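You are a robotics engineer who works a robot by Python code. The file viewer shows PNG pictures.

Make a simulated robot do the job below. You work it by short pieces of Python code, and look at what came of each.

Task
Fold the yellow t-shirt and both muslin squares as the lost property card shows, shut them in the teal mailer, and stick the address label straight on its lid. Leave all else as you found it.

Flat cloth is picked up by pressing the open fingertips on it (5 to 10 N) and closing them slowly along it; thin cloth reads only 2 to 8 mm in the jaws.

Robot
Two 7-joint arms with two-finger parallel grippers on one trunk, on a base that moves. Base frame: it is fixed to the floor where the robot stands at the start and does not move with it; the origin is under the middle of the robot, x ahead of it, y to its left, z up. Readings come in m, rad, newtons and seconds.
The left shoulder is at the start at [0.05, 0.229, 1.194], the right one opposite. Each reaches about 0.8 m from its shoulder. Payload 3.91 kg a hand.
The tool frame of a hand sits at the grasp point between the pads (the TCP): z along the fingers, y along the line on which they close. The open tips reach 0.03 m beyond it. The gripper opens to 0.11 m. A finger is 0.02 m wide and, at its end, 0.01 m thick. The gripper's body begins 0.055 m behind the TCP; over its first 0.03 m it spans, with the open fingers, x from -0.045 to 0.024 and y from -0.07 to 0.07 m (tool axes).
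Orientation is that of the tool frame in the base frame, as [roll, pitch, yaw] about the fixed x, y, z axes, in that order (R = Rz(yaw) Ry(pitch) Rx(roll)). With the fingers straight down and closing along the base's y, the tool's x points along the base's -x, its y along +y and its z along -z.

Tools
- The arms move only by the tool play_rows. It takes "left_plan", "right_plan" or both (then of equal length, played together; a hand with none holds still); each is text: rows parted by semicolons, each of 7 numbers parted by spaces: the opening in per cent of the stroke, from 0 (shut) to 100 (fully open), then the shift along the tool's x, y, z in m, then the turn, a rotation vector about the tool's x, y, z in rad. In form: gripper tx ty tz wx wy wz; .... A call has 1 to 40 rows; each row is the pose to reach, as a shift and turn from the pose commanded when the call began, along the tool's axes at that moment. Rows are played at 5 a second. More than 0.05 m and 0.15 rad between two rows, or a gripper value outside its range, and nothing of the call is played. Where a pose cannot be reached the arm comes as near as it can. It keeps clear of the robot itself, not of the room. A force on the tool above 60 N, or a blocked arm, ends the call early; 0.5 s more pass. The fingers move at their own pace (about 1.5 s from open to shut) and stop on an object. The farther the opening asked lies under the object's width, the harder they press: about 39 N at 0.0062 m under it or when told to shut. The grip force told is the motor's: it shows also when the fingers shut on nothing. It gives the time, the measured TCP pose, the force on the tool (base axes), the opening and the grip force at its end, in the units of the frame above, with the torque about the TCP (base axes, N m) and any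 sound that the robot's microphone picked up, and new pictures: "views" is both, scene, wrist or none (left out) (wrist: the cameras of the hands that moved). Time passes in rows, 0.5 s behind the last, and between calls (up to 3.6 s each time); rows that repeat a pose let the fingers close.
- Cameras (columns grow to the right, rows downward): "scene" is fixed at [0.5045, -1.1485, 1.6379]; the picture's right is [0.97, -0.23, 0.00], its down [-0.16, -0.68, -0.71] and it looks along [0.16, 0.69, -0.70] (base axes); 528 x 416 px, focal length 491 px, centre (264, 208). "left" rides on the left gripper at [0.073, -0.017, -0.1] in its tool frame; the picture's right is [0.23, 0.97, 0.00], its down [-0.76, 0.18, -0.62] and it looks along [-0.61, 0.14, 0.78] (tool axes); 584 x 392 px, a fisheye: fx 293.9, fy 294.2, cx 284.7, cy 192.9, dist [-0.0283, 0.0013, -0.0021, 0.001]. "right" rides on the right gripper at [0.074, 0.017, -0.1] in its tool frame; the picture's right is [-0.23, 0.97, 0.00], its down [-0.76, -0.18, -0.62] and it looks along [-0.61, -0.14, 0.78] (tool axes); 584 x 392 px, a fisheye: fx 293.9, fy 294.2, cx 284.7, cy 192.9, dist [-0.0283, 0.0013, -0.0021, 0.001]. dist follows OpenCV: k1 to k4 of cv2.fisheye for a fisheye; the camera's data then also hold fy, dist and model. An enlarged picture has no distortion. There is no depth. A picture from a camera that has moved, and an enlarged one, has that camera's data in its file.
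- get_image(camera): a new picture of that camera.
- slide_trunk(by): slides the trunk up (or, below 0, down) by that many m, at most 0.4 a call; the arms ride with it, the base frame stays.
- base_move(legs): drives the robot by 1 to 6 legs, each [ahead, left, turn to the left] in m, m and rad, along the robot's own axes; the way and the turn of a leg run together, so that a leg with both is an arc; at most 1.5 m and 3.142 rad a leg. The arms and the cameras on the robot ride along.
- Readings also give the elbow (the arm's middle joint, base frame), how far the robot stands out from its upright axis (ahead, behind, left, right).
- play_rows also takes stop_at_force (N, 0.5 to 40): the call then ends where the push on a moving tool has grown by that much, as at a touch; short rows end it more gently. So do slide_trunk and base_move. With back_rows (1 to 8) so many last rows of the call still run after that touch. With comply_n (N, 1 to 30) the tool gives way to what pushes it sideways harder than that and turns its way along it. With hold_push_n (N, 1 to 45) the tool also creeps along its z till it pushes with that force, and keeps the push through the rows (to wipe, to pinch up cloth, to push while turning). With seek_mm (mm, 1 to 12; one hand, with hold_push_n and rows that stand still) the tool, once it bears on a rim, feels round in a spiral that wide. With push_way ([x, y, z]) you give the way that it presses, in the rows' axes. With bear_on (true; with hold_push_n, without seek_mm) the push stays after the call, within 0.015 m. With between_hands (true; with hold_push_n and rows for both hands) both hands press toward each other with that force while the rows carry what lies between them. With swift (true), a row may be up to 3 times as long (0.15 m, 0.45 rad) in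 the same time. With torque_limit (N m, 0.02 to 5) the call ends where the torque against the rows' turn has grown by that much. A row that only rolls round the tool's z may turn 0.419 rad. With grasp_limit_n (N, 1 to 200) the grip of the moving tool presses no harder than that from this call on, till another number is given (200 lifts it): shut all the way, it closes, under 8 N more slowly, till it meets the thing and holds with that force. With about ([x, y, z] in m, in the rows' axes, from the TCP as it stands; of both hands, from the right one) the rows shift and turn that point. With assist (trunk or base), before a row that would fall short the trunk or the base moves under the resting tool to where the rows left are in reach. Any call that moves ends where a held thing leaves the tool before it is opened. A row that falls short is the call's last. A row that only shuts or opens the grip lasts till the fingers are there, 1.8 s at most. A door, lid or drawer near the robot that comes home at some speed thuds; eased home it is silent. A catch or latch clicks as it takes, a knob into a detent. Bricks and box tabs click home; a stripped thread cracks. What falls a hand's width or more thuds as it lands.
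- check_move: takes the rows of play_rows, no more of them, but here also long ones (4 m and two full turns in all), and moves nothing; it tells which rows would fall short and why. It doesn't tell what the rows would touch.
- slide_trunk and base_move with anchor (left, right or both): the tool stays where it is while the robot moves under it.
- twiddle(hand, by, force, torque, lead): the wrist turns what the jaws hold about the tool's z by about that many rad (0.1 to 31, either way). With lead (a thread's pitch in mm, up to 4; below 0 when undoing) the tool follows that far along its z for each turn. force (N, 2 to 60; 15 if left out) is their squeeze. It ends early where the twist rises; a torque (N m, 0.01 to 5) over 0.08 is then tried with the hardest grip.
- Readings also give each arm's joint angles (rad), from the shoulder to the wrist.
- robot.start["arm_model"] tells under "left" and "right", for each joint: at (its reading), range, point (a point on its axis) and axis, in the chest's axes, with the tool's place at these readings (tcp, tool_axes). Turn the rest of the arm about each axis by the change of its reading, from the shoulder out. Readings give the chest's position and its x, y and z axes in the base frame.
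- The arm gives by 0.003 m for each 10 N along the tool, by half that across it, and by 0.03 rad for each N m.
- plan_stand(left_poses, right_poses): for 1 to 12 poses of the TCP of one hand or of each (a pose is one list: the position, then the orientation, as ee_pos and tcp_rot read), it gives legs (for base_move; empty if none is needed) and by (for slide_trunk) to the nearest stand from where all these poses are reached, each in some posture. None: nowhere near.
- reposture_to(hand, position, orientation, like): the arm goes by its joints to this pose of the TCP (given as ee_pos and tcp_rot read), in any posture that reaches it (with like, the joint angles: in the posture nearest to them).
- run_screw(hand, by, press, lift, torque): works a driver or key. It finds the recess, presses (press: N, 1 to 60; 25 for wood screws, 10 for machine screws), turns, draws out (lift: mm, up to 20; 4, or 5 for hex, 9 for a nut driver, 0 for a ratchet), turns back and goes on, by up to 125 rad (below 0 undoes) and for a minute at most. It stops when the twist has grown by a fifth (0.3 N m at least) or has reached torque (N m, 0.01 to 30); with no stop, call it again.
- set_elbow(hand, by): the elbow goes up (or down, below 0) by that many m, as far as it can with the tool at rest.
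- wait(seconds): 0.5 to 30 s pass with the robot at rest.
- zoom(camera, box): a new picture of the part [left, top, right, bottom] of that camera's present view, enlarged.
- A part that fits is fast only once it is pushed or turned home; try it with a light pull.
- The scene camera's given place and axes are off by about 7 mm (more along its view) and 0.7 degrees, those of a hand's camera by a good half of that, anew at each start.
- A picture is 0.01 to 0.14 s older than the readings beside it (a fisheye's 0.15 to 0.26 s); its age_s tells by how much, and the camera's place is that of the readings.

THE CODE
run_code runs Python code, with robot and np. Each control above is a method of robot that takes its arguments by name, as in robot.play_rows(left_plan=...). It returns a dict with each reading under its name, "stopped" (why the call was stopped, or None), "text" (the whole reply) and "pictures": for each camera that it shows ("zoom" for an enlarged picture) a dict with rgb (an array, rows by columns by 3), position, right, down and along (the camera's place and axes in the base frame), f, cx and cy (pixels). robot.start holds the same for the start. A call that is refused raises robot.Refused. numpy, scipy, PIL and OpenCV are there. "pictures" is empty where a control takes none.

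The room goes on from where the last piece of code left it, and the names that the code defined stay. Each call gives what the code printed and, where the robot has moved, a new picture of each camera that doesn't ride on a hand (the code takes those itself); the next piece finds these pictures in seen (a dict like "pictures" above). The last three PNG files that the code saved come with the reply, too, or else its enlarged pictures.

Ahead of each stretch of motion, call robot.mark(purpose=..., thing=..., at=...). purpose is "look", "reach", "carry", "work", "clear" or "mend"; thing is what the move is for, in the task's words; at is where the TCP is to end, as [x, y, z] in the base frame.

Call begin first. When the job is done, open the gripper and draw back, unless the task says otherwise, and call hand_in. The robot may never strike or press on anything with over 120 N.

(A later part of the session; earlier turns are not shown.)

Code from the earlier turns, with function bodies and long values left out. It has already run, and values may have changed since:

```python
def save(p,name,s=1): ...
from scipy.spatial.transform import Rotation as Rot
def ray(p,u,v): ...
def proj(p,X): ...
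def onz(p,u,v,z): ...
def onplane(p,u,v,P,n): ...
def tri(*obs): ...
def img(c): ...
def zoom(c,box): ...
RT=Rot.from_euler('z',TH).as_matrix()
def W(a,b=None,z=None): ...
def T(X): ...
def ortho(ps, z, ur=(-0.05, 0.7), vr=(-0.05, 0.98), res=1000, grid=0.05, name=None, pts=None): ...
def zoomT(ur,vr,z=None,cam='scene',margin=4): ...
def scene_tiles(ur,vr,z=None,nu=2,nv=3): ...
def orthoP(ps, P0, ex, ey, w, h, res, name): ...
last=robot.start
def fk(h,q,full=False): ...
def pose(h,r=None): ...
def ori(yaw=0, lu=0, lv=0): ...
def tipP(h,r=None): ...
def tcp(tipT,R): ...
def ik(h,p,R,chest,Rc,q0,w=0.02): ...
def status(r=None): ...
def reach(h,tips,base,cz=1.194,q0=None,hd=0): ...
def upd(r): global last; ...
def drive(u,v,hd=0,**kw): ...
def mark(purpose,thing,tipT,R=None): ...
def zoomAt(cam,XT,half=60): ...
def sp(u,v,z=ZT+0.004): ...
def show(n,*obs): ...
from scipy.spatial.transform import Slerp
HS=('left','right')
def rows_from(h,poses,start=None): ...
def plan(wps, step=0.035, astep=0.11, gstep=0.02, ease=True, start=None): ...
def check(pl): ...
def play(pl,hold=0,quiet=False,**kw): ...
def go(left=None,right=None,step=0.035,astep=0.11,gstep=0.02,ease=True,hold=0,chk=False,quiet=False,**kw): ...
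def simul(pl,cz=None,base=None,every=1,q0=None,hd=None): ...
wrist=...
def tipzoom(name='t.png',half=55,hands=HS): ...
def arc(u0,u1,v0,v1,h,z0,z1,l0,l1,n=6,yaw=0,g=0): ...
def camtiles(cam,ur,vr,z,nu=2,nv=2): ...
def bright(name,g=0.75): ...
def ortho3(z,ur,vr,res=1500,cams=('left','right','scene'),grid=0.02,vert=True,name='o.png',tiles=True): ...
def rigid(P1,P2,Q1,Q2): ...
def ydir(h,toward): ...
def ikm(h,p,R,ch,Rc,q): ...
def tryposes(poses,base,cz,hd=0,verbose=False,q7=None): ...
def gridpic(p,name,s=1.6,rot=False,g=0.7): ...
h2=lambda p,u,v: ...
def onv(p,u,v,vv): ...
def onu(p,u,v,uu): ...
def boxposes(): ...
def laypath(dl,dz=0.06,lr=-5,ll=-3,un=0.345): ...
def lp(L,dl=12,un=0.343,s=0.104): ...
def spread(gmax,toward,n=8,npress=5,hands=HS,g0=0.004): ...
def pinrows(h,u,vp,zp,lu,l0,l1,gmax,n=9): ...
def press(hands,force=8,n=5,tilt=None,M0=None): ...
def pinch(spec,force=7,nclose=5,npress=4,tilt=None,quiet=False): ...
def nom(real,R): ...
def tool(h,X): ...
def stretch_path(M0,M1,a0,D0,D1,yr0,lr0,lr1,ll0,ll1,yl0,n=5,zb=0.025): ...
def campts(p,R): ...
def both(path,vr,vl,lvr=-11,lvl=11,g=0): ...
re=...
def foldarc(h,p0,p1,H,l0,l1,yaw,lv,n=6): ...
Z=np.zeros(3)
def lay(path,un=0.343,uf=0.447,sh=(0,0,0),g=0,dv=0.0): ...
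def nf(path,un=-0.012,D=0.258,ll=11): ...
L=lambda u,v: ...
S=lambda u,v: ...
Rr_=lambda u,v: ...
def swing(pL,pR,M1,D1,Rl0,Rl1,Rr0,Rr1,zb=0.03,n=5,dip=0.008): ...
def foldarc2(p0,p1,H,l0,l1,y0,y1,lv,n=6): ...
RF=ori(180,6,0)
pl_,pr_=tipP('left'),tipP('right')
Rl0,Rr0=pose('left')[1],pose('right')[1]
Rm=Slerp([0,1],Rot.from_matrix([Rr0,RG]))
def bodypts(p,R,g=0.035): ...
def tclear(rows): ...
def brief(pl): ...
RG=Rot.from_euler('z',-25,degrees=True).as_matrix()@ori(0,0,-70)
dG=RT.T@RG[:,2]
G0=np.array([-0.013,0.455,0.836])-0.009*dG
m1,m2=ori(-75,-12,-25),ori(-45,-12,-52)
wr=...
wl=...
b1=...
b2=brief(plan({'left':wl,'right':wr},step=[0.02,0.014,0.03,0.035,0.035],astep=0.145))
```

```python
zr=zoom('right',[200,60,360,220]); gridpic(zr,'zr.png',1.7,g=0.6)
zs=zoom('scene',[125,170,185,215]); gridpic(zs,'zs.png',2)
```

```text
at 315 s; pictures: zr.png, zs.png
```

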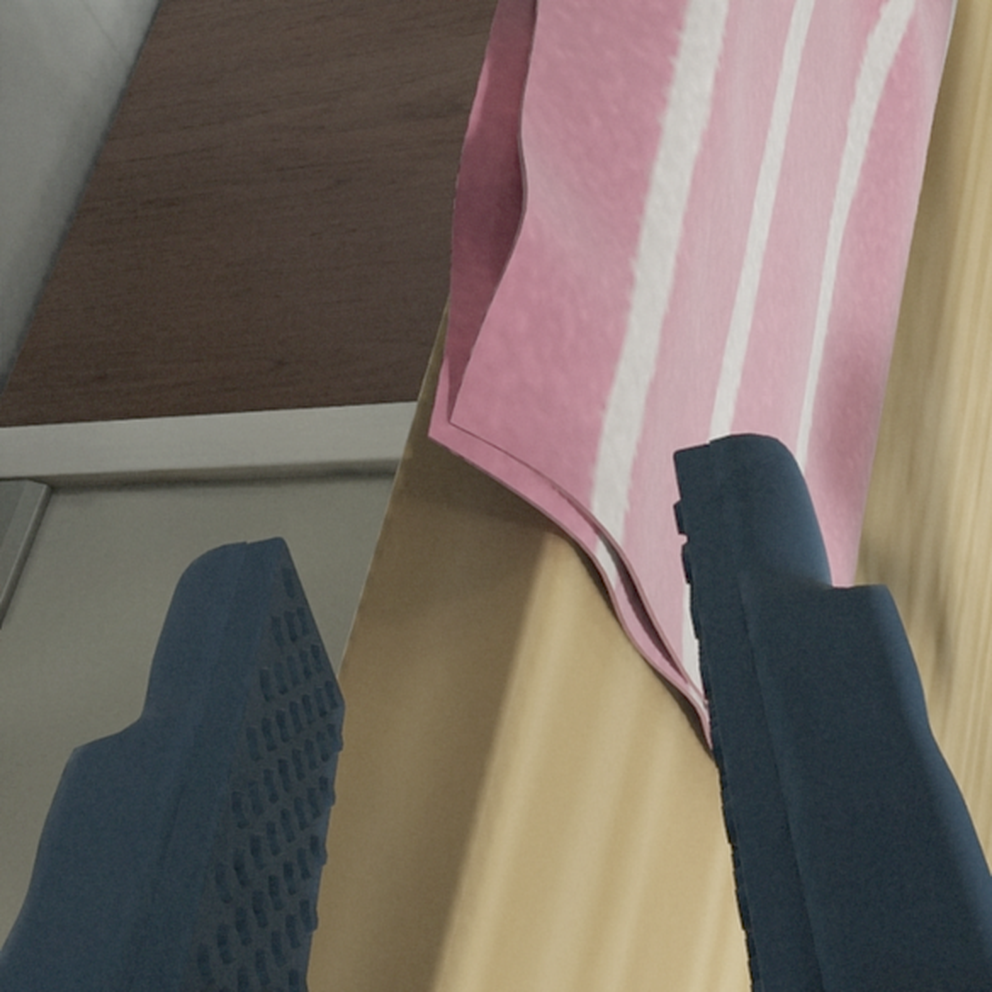

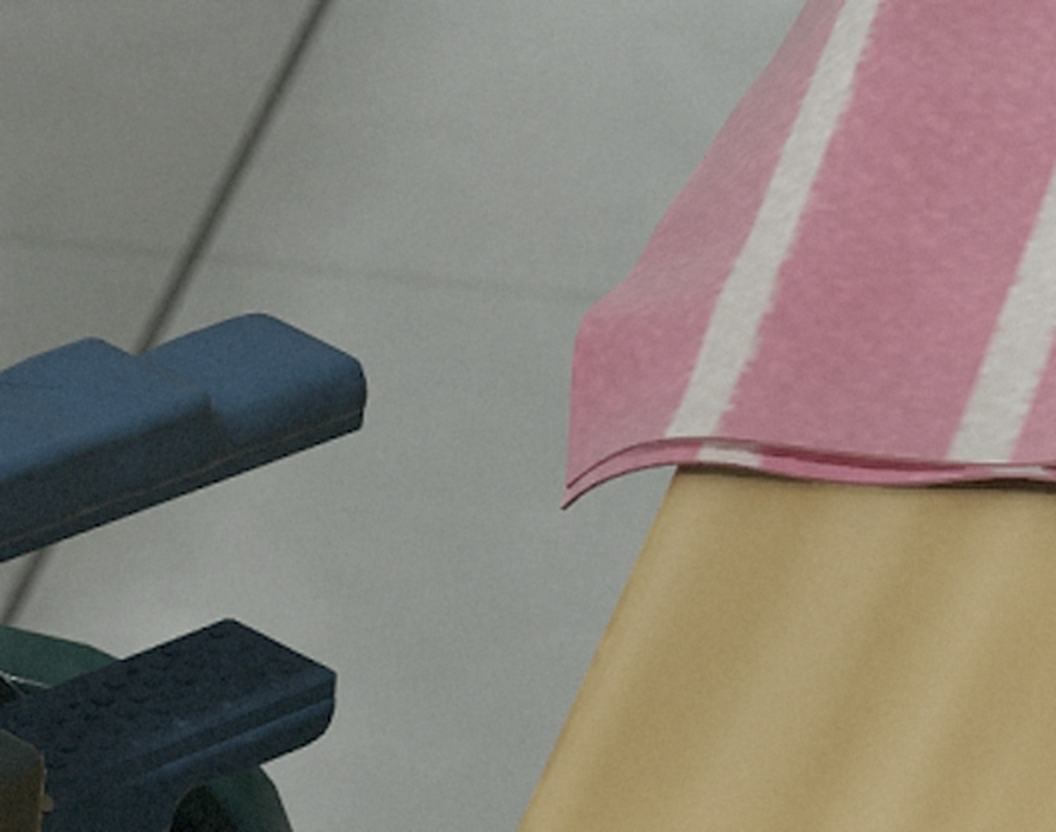

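```python
S=lambda u,v:(zs,u/2,v/2); Rr_=lambda u,v:(zr,u/1.7,v/1.7)
p,R=pose('right'); g=last['right_finger_gap']; print((RT.T@R).round(2).T)
for sy in (1,-1):
  for sx in (1,-1):
    X=p+0.039*R[:,2]+sx*0.008*R[:,0]+sy*g/2*R[:,1]; print(sy,sx,T(X),(proj(zs,X)*2).round(),(proj(zr,X)*1.7).round())
show('low tip cam-side',S(228,620),Rr_(282,538)); show('low tip table-side',S(335,672),Rr_(343,705))
show('corner',S(562,508),Rr_(428,435)); show('edge',S(678,466),Rr_(553,530)); show('stripe',S(730,460),Rr_(607,560))
```

```text
[[-0.91  0.42  0.  ]
 [ 0.15  0.31  0.94]
 [ 0.4   0.85 -0.34]]
1 1 [-0.039   0.4174  0.871 ] [300. 295.] [693. 420.]
1 -1 [-0.0245  0.4106  0.8709] [390. 340.] [720. 571.]
-1 1 [-0.0442  0.4066  0.8384] [280. 525.] [327. 499.]
-1 -1 [-0.0297  0.3999  0.8384] [368. 571.] [376. 641.]
low tip cam-side [-0.0482  0.3968  0.835 ] [0.0039, 0.0039]
low tip table-side [-0.0309  0.3893  0.8348] [0.0037, 0.0037]
corner [-0.0152  0.4335  0.8257] [0.0039, 0.0039]
edge [0.0028 0.4327 0.8359] [0.0032, 0.0032]
stripe [0.0107 0.4325 0.8396] [0.0042, 0.0042]
at 315 s; pictures: none, as the robot has not moved
```

```python
G0=np.array([-0.0065,0.463,0.833])-0.009*dG
wr=[(G0-0.03*dG,RG,0.044),(G0,RG,0.044)]
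print(brief(plan({'right':wr+[((0,0.475,0.875),ori(0,-15,-45),0),((0.0,0.48,0.90),ori(0,-12,-10),0)]},step=0.018,astep=0.14)))
r=go(right=wr,step=0.018,quiet=True,stop_at_force=6); print(r['stopped'])
zr=zoomAt('right',tipP('right'),70); gridpic(zr,'zr.png',1.4,g=0.6)
zs=zoom('scene',[135,170,195,215]); gridpic(zs,'zs.png',1.7)
```

```text
(14, 'every row is in reach')
None
at 318 s; pictures: scene, zr.png, zs.png
```

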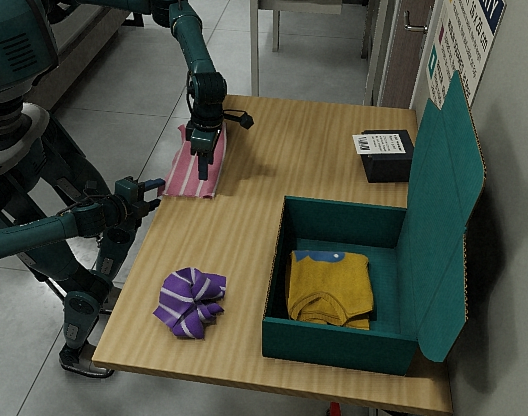

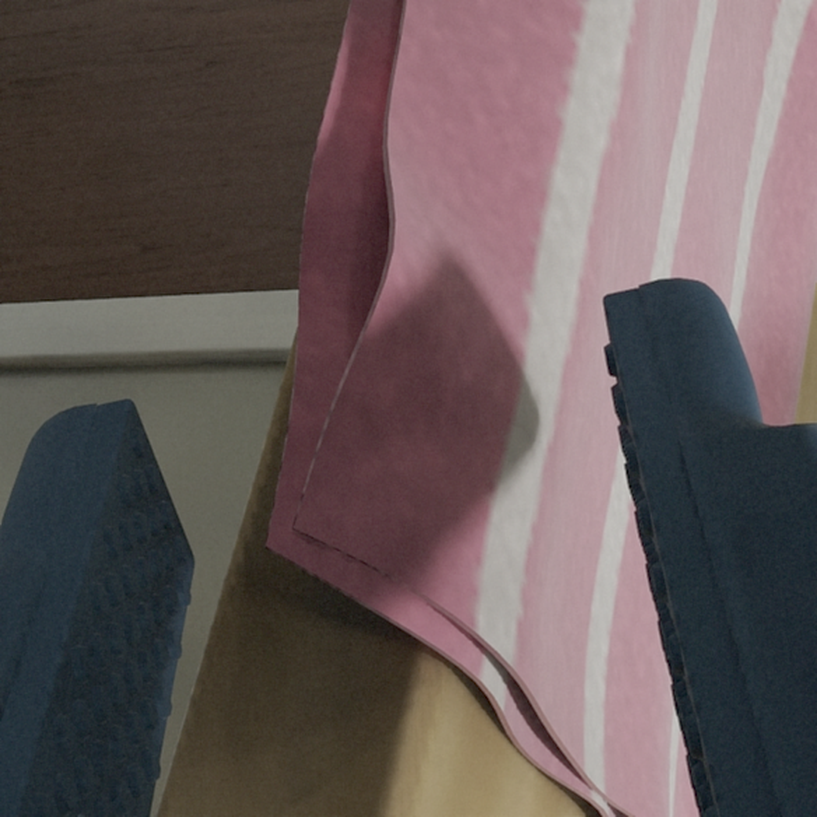

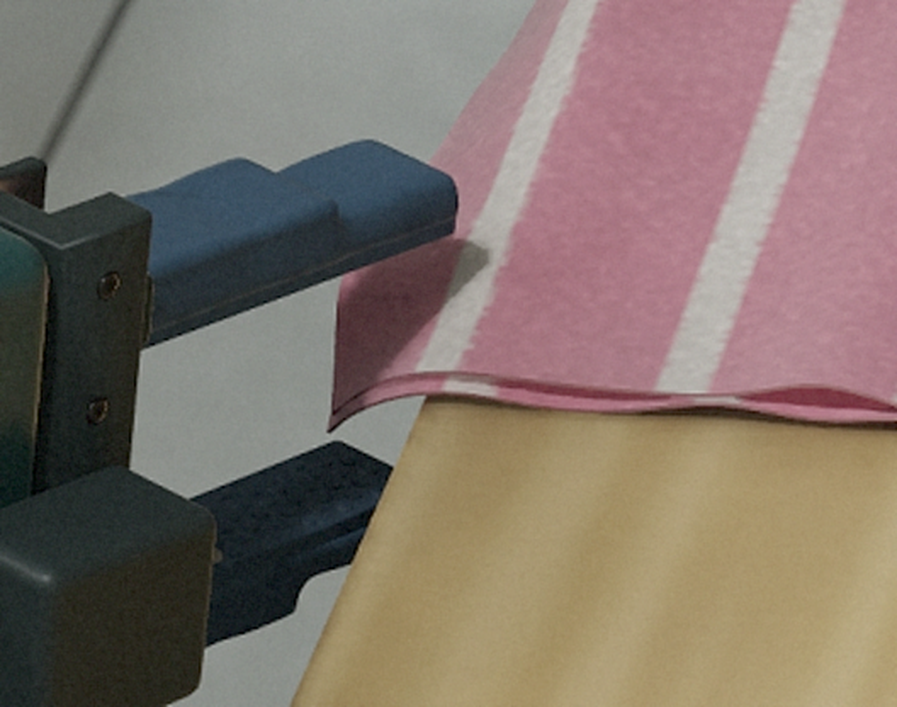

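```python
mark('work','pink muslin square: grip both layers',G0,RG)
r=go(right=[(G0+[0,0,0.001],RG,0.0)],gstep=0.05,hold=1,quiet=True); print(r['stopped'],r['right_finger_gap'],r['right_grip_force'],RT.T@np.array(r['right_ft_force']))
zr=zoomAt('right',tipP('right'),70); gridpic(zr,'zr.png',1.4,g=0.6)
ortho3(0.837,(-0.04,0.16),(0.40,0.60),res=2500,vert=False,cams=('left','scene'))
```

```text
None 0.0024 39.6 [-0.2654  1.5065 19.2   ]
at 319 s; pictures: scene, zr.png, o.png
```

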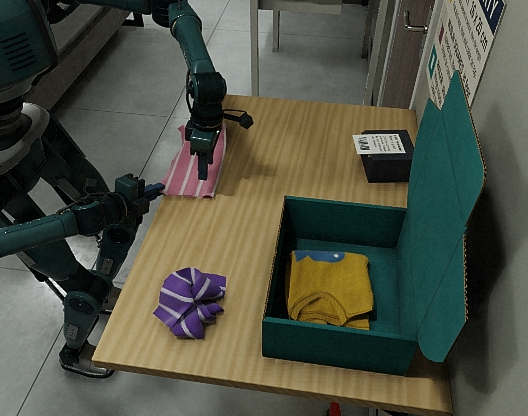

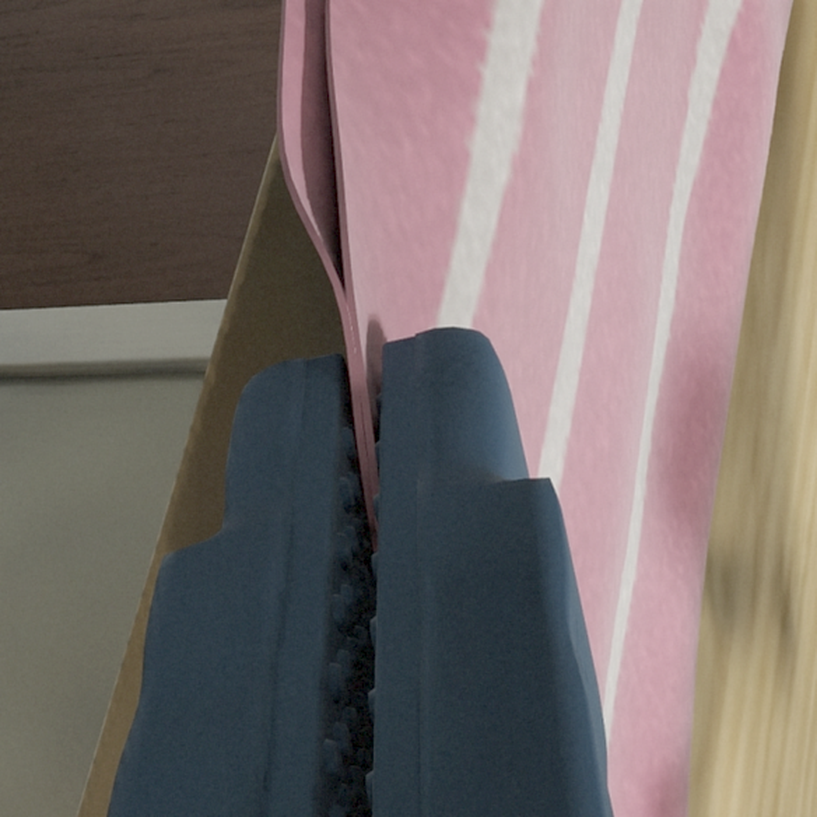

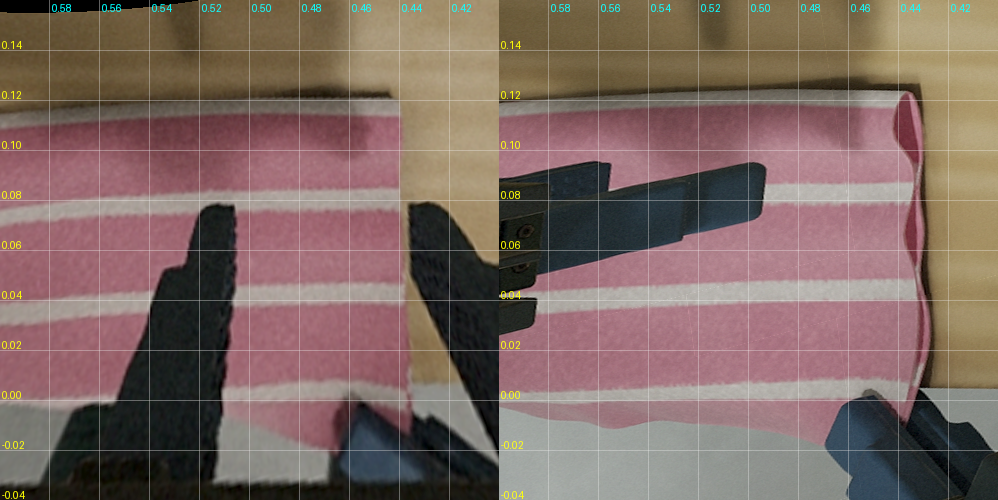

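```python
RN=ori(0,-14,-8)
wr=[(G0+[0,0.001,0.014],RG,0),((-0.006,0.463,0.862),ori(-8,-20,-40),0),((-0.004,0.468,0.868),RN,0)]
wl=[((0.099,0.475,0.89),RF,0.048),((0.099,0.474,0.878),RF,0.048),((0.100,0.473,0.866),RF,0.048)]
b=brief(plan({'left':wl,'right':wr},step=0.015,astep=0.12)); print(b)
if 'every' in b[1]:
    r=go(left=wl,right=wr,step=0.015,astep=0.12)
    M0={h:np.array(r[h+'_moment']) for h in HS}
    ortho3(0.837,(-0.04,0.16),(0.40,0.60),res=2500,vert=False,cams=('left','scene'))
    wrist('w.png',1.5,rot=False); bright('w.png')
```

```text
(12, 'every row is in reach')
left joints allow a turn about the tool's z of: [4.014, -1.92]
right joints allow a turn about the tool's z of: [5.236, -1.92]
left tip [0.1003 0.4727 0.8655] z [-0.11 -0.   -0.99] x [ 0.99 -0.   -0.11] gap 0.0483 grip 0.0 F [ 0.5 -0.4  0.3] 
    q [ 1.42 -0.02 -1.77  1.04 -1.5   1.39  1.06] elb [-0.031  0.72   1.156]
right tip [-0.0049  0.4664  0.8583] z [ 0.22  0.12 -0.97] x [-0.97  0.01 -0.22] gap 0.0021 grip 39.1 F [0.4 0.1 0.7] 
    q [ 0.74  0.48 -1.15  2.06 -2.43  1.68 -1.86] elb [-0.14   0.161  1.001]
base [-0.3885  0.5167] -0.2 chest z 1.2049 t 322.6 stopped None
at 323 s; pictures: scene, o.png, w.png
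```

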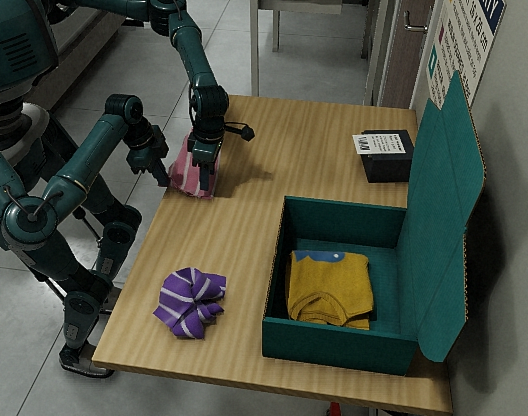

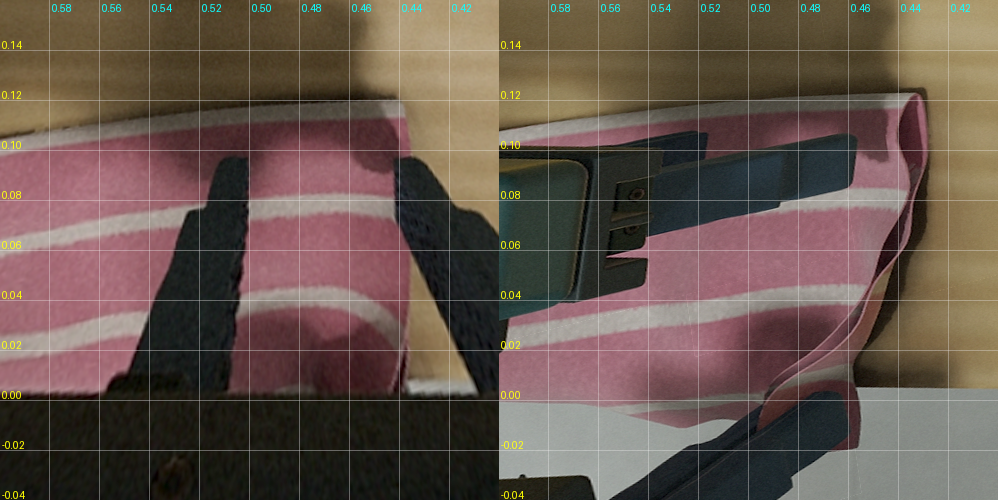

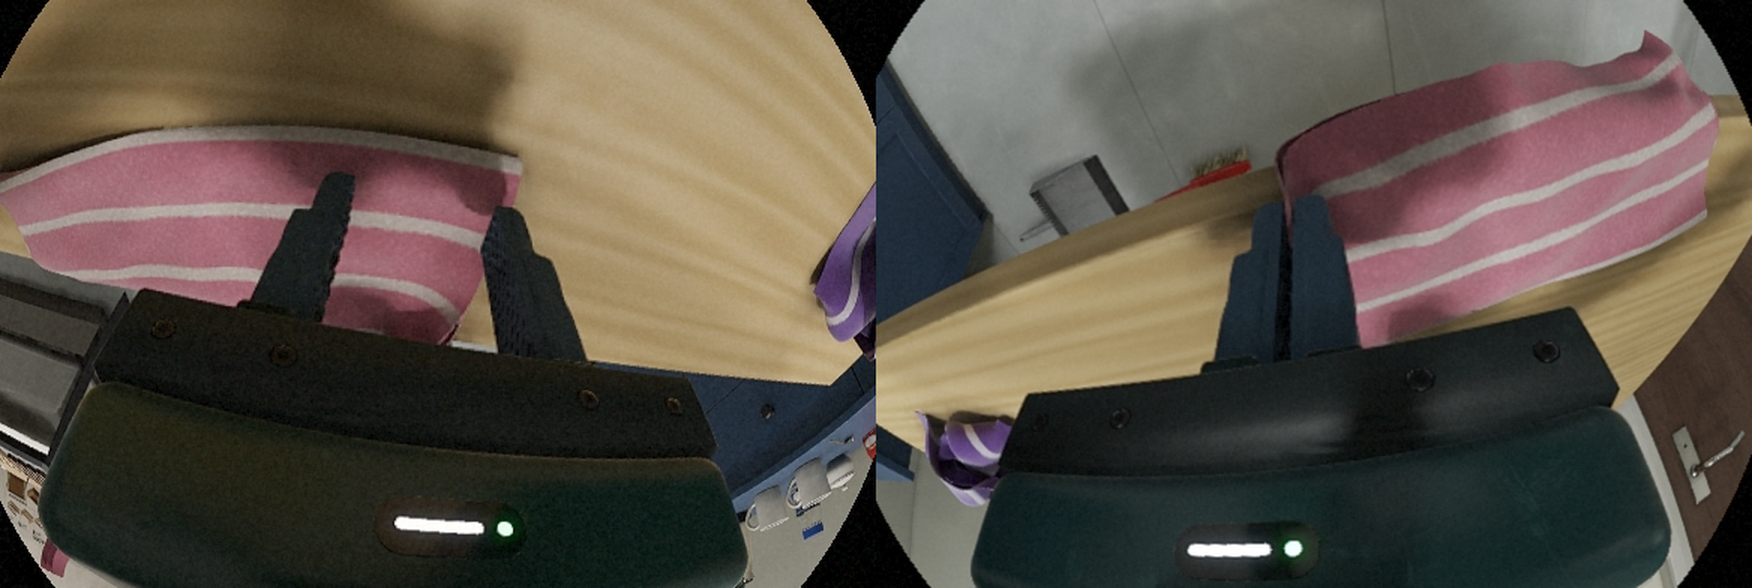

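```python
RFt=RF@Rot.from_rotvec([np.radians(0.75),0,0]).as_matrix()
mark('work','pink muslin square: pinch the closed corner',(0.099,0.4685,0.842),RF)
r=go(left=[((0.099,0.4685,0.845),RFt,0.048)],step=0.012,quiet=True)
o=press(['left'],force=7,n=5,M0=M0)
a=zoomAt('left',tipP('left'),90); gridpic(a,'z1.png',1.4,g=0.55)
```

```text
left tip [0.0991 0.4681 0.8425] F [-0.9 -0.2 -6.8] M [-0.16   0.053  0.026] y off 0.0247 ydir [-0.001 -1.    -0.011]
at 326 s; pictures: scene, z1.png
```

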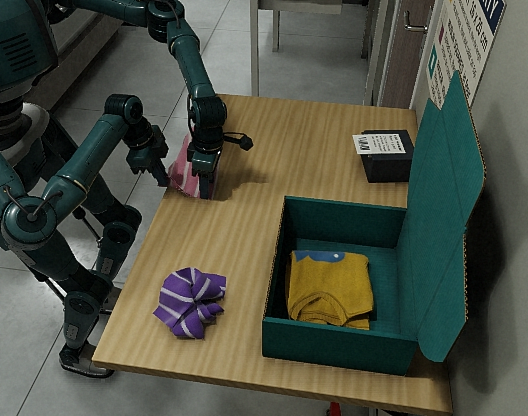

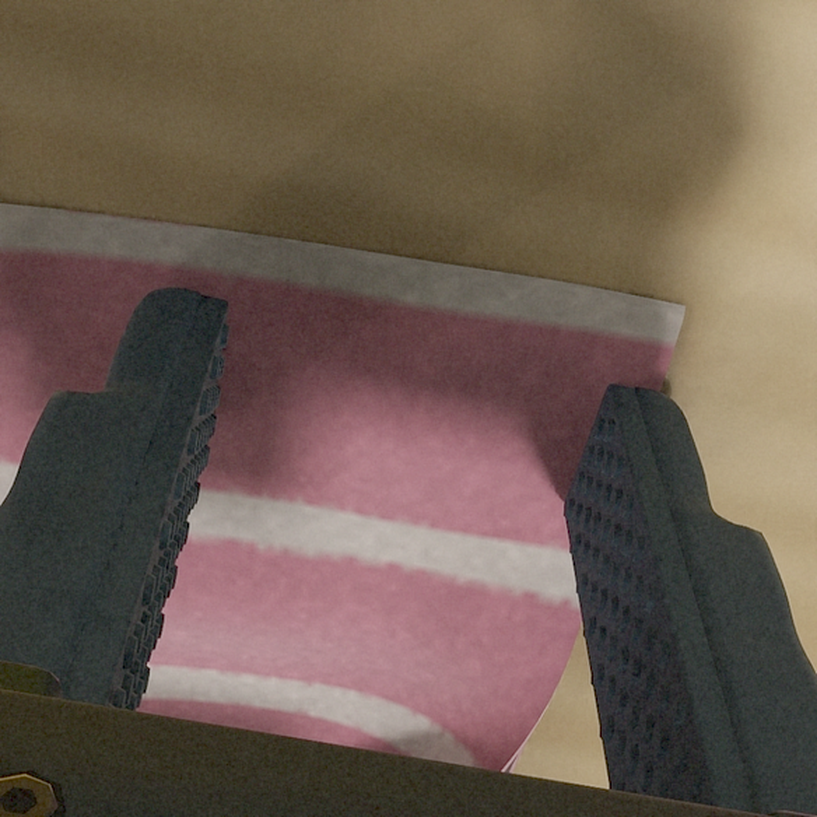

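```python
r=pinch({'left':(Z,np.array([-0.002,-0.008,0]))},force=7,nclose=6,npress=3,tilt={'left':-0.5})
a=zoomAt('left',tipP('left'),60); gridpic(a,'z1.png',1.4,g=0.55)
zs=zoom('scene',[150,150,240,215]); gridpic(zs,'zs.png',1.8)
```

```text
left tip [0.0969 0.4611 0.8423] z [-0.1  0.  -1. ] x [ 1.  -0.  -0.1] gap 0.0028 grip 39.2 F [0.8 0.7 6.6] 
    q [ 1.38 -0.07 -1.79  0.98 -1.53  1.35  1.06] elb [-0.035  0.706  1.143]
right tip [-0.0053  0.4666  0.8584] z [ 0.22  0.12 -0.97] x [-0.97  0.01 -0.22] gap 0.0021 grip 38.8 F [0.3 0.  0.6] 
    q [ 0.74  0.48 -1.15  2.06 -2.43  1.68 -1.86] elb [-0.14   0.161  1.001]
base [-0.3885  0.5167] -0.2 chest z 1.2048 t 327.9 stopped None
at 328 s; pictures: scene, z1.png, zs.png
```

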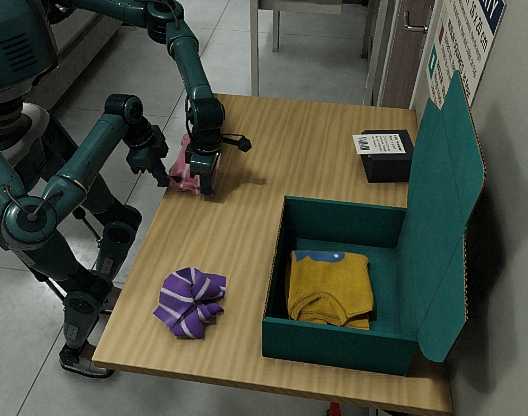

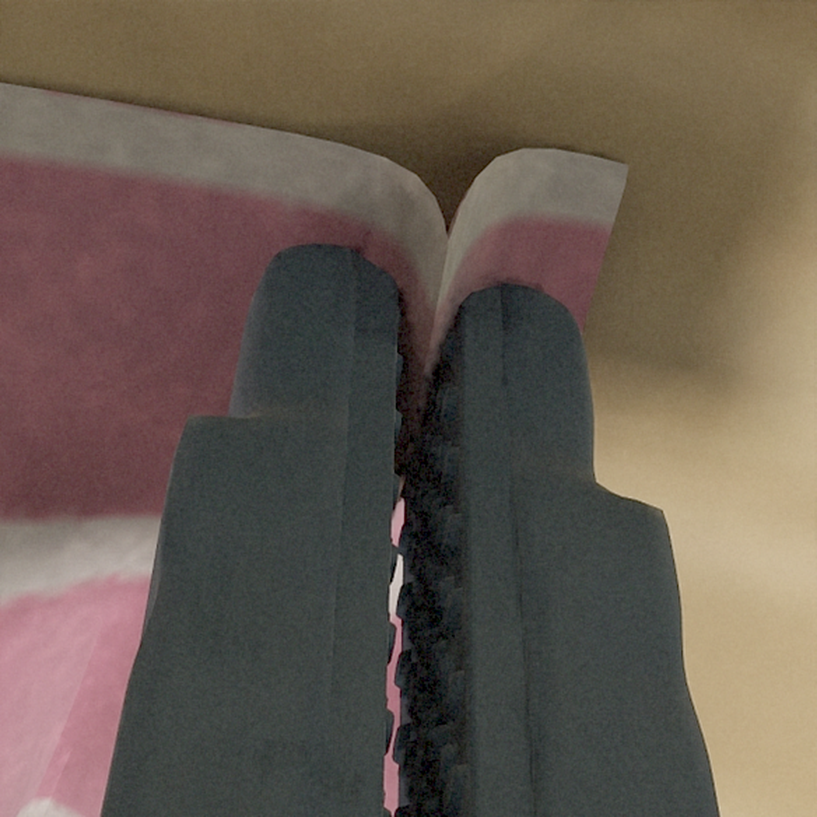

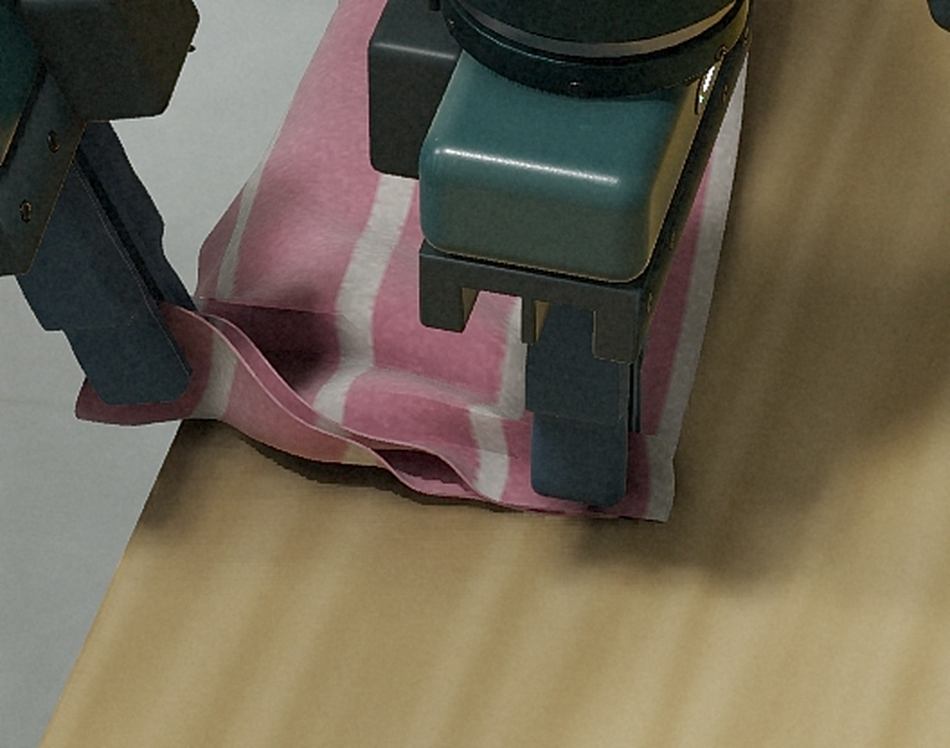

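```python
b=last['robot x, y, heading']; bT=T([b[0],b[1],0]); BM=(-0.162,0.14); sh=np.array([bT[0]-BM[0],bT[1]-BM[1],0])
def pair(u,v,z,lv,dv=0.0,dz=-0.026,du=0.098,lun=-10,luf=-4,sh=(0,0,0),g=0):
    return (np.array([u+du,v+dv,z+dz])+sh,ori(180,luf,lv+12),g),(np.array([u,v,z])+sh,ori(0,lun,lv),g)
L1=[((0.115,0.475,0.905),ori(180,4,2),0),((0.17,0.50,1.0),ori(180,0,4),0)]
R1=[((0.016,0.479,0.928),ori(0,-13,-8),0),((0.072,0.502,1.026),ori(0,-11,-8),0)]
a,c=pair(0.330,0.135,1.14,-6,sh=sh); L1.append(a); R1.append(c)
print(brief(plan({'left':L1,'right':R1},step=0.03)))
P=[pair(0.338,0.16,1.12,-6,sh=sh),pair(0.338,0.28,1.0,-4,sh=sh),pair(0.338,0.24,0.96,-8,dv=0.01,dz=-0.02,sh=sh),pair(0.338,0.165,0.885,-12,dv=0.03,dz=0,sh=sh)]
print(brief(plan({'left':L1+[p[0] for p in P],'right':R1+[p[1] for p in P]},step=0.04)))
```

```text
(12, 'every row is in reach')
(19, 'every row is in reach')
at 328 s; pictures: scene
```

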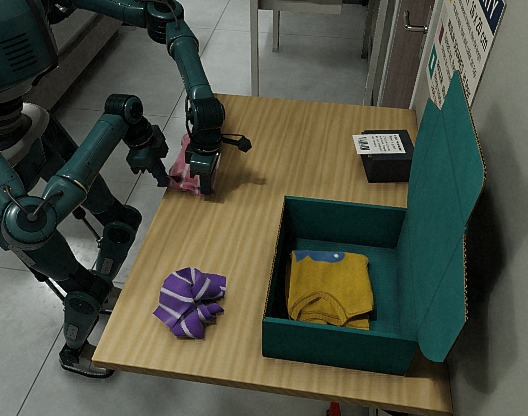

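```python
mark('carry','pink muslin square to the mailer',(0.436,0.135,1.114),ori(180,-4,6))
r=go(left=L1,right=R1,step=0.028)
zs=zoomAt('scene',(0.155,0.51,1.0),75); gridpic(zs,'zs.png',2)
wrist('w.png',1.5,rot=False); bright('w.png',0.6)
```

```text
left joints allow a turn about the tool's z of: [3.665, -2.269]
right joints allow a turn about the tool's z of: [1.047, -1.047]
left tip [0.2019 0.511  1.1099] z [ 0.06 -0.1  -0.99] x [1.   0.   0.06] gap 0.0028 grip 39.0 F [ 0.4 -0.6 -0.1] 
    q [ 1.8   0.   -1.56  0.78 -1.39  1.63  0.79] elb [-0.034  0.727  1.275]
right tip [0.1042 0.5104 1.1399] z [ 0.17  0.11 -0.98] x [-0.98  0.01 -0.17] gap 0.0021 grip 39.1 F [-0.   0.3  0.2] 
    q [ 1.7   0.27 -1.25  1.5  -1.6   1.77 -1.91] elb [-0.037  0.224  1.249]
base [-0.3885  0.5167] -0.2 chest z 1.2044 t 331.0 stopped None
at 332 s; pictures: scene, zs.png, w.png
```

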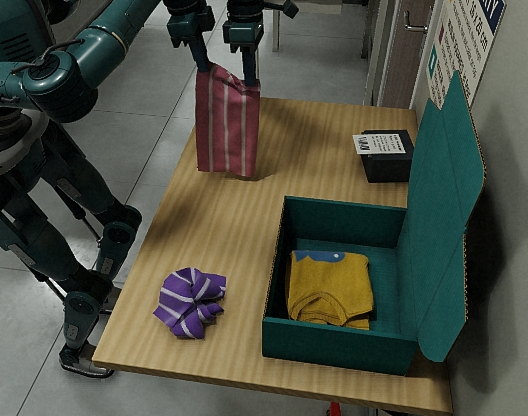

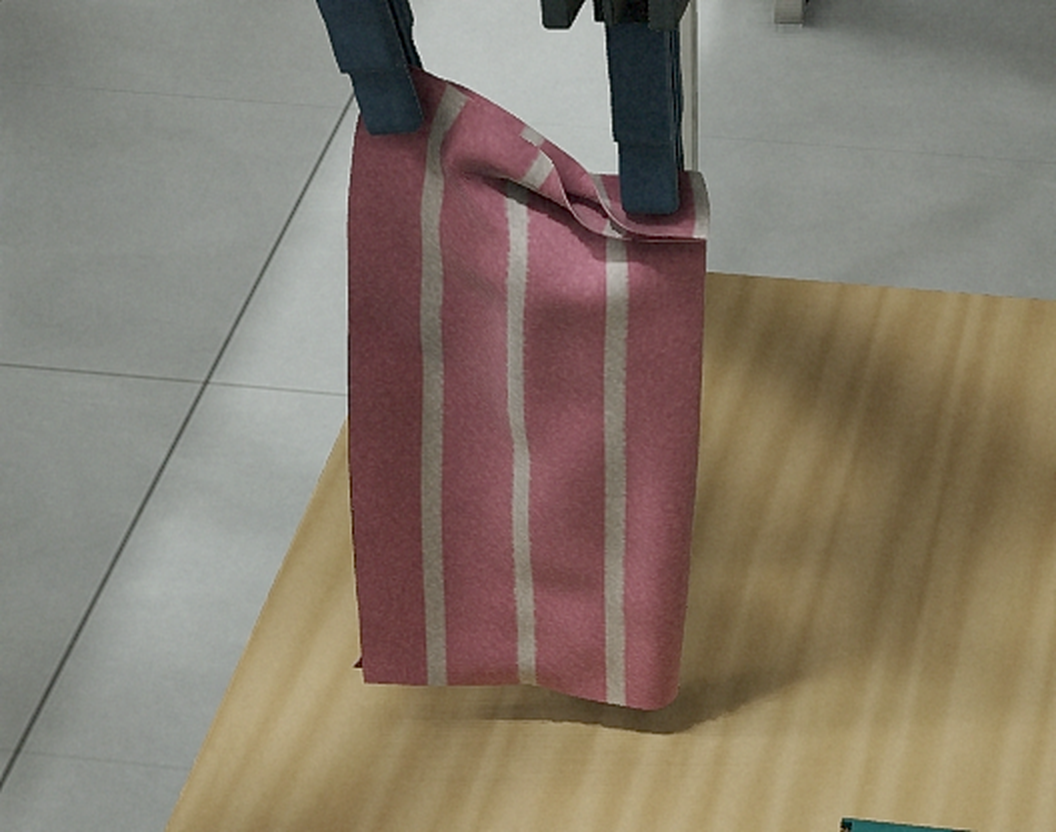

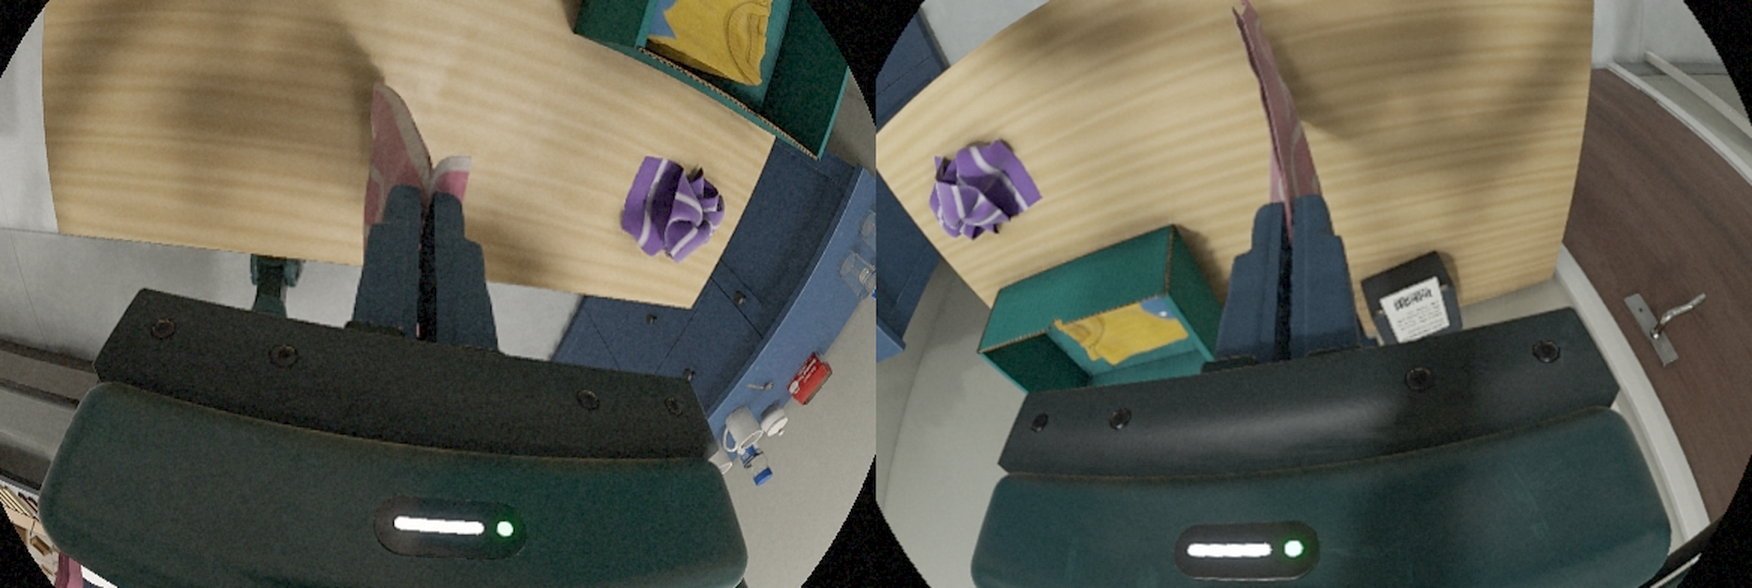

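```python
for nm,q in (('near',(363,682)),('far',(670,708))): print(nm,onv(zs,q[0]/2,q[1]/2,0.505))
upd(robot.slide_trunk(by=0.125))
r=drive(-0.162,0.155); status()
zs=zoomAt('scene',(0.39,0.17,1.0),120); gridpic(zs,'zs.png',2)
wrist('w.png',1.5,rot=False); bright('w.png',0.6)
```

```text
near [0.0724 0.505  0.8556]
far [0.2099 0.505  0.8574]
left tip [0.4202 0.1473 1.1873] z [ 0.06 -0.1  -0.99] x [1.   0.   0.06] gap 0.0028 grip 39.1 F [ 0.5 -0.8  0. ] 
    q [ 1.8   0.   -1.57  0.77 -1.38  1.62  0.79] elb [0.183 0.364 1.353]
right tip [0.3222 0.1466 1.2177] z [ 0.17  0.11 -0.98] x [-0.98  0.01 -0.17] gap 0.0021 grip 39.3 F [ 0.3 -0.1  0.2] 
    q [ 1.7   0.27 -1.26  1.5  -1.6   1.77 -1.91] elb [ 0.181 -0.139  1.327]
base [-0.1727  0.1591] -0.1 chest z 1.2829 t 337.9 stopped None
at 338 s; pictures: scene, zs.png, w.png
```

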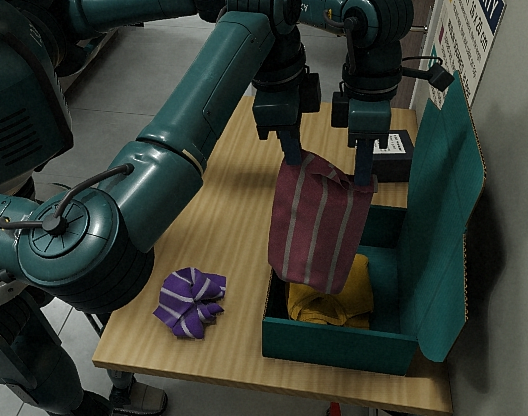

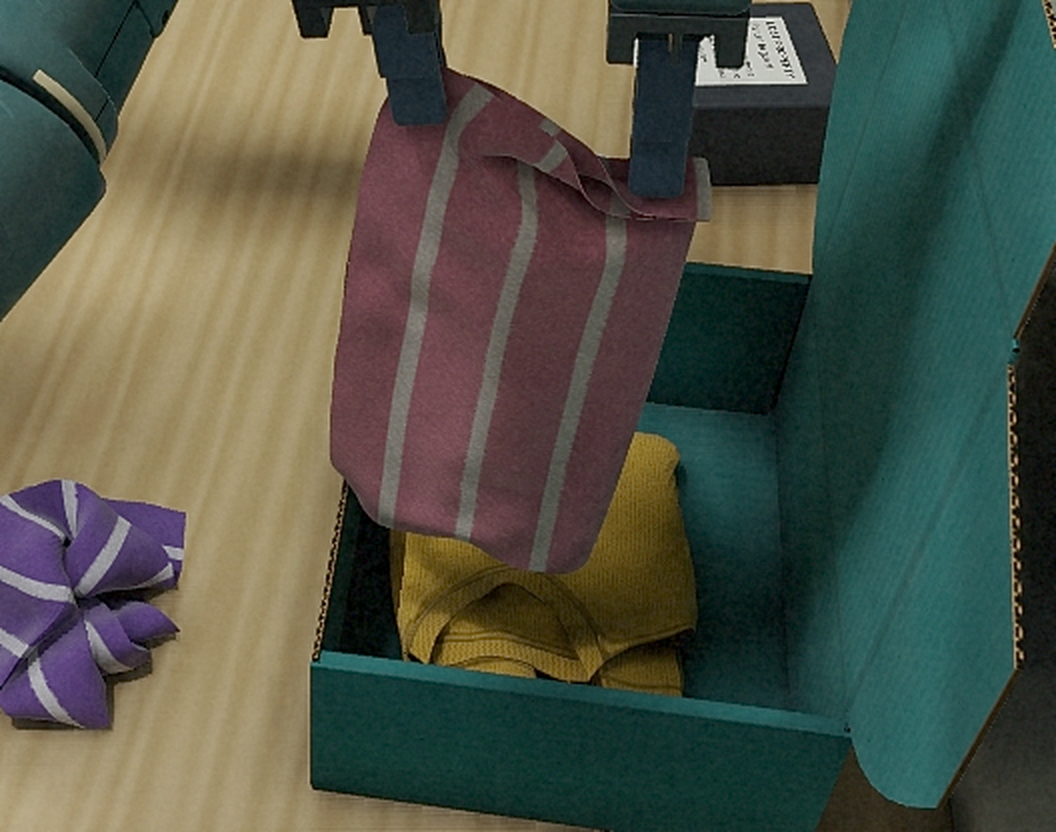

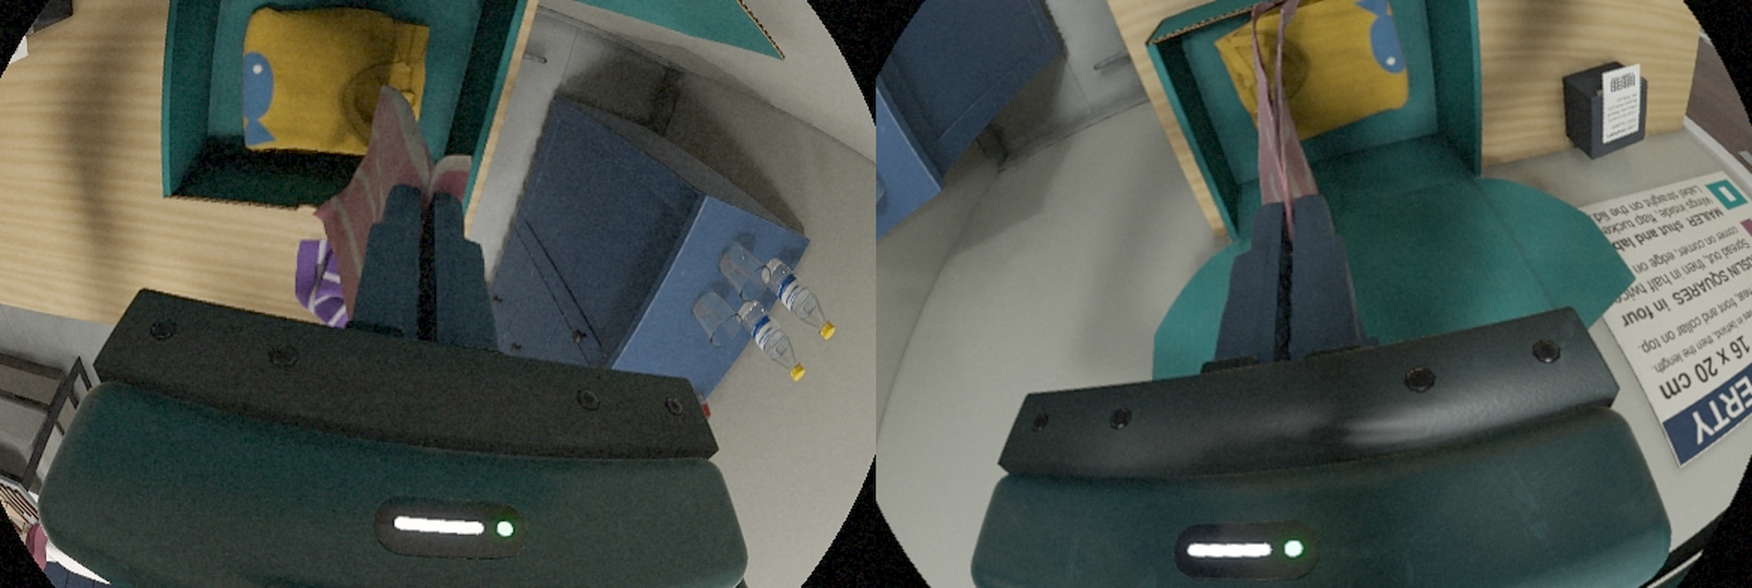

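```python
kw=dict(lun=-14,luf=-8)
a,c=pair(0.351,0.14,1.224,-4,**kw)
bb=brief(plan({'left':[a],'right':[c]},step=0.015)); print(bb)
if 'every' in bb[1]:
    r=go(left=[a],right=[c],step=0.015,quiet=True)
    r=upd(robot.slide_trunk(by=-0.062)); status()
    zs=zoomAt('scene',(0.40,0.17,0.96),100); gridpic(zs,'zs.png',2)
    wrist('w.png',1.5,rot=False); bright('w.png',0.6)
```

```text
(3, 'every row is in reach')
left tip [0.4486 0.1401 1.1376] z [ 0.14 -0.14 -0.98] x [0.99 0.01 0.14] gap 0.0028 grip 38.5 F [ 0.4 -0.6 -0.1] 
    q [ 1.81 -0.05 -1.56  0.64 -1.41  1.56  0.7 ] elb [0.181 0.347 1.294]
right tip [0.3503 0.1408 1.1632] z [ 0.25  0.07 -0.97] x [-0.97  0.01 -0.25] gap 0.0021 grip 38.8 F [0.2 0.2 0.2] 
    q [ 1.73  0.25 -1.29  1.43 -1.67  1.75 -1.98] elb [ 0.181 -0.133  1.274]
base [-0.1727  0.1589] -0.1 chest z 1.2207 t 340.6 stopped None
at 341 s; pictures: scene, zs.png, w.png
```

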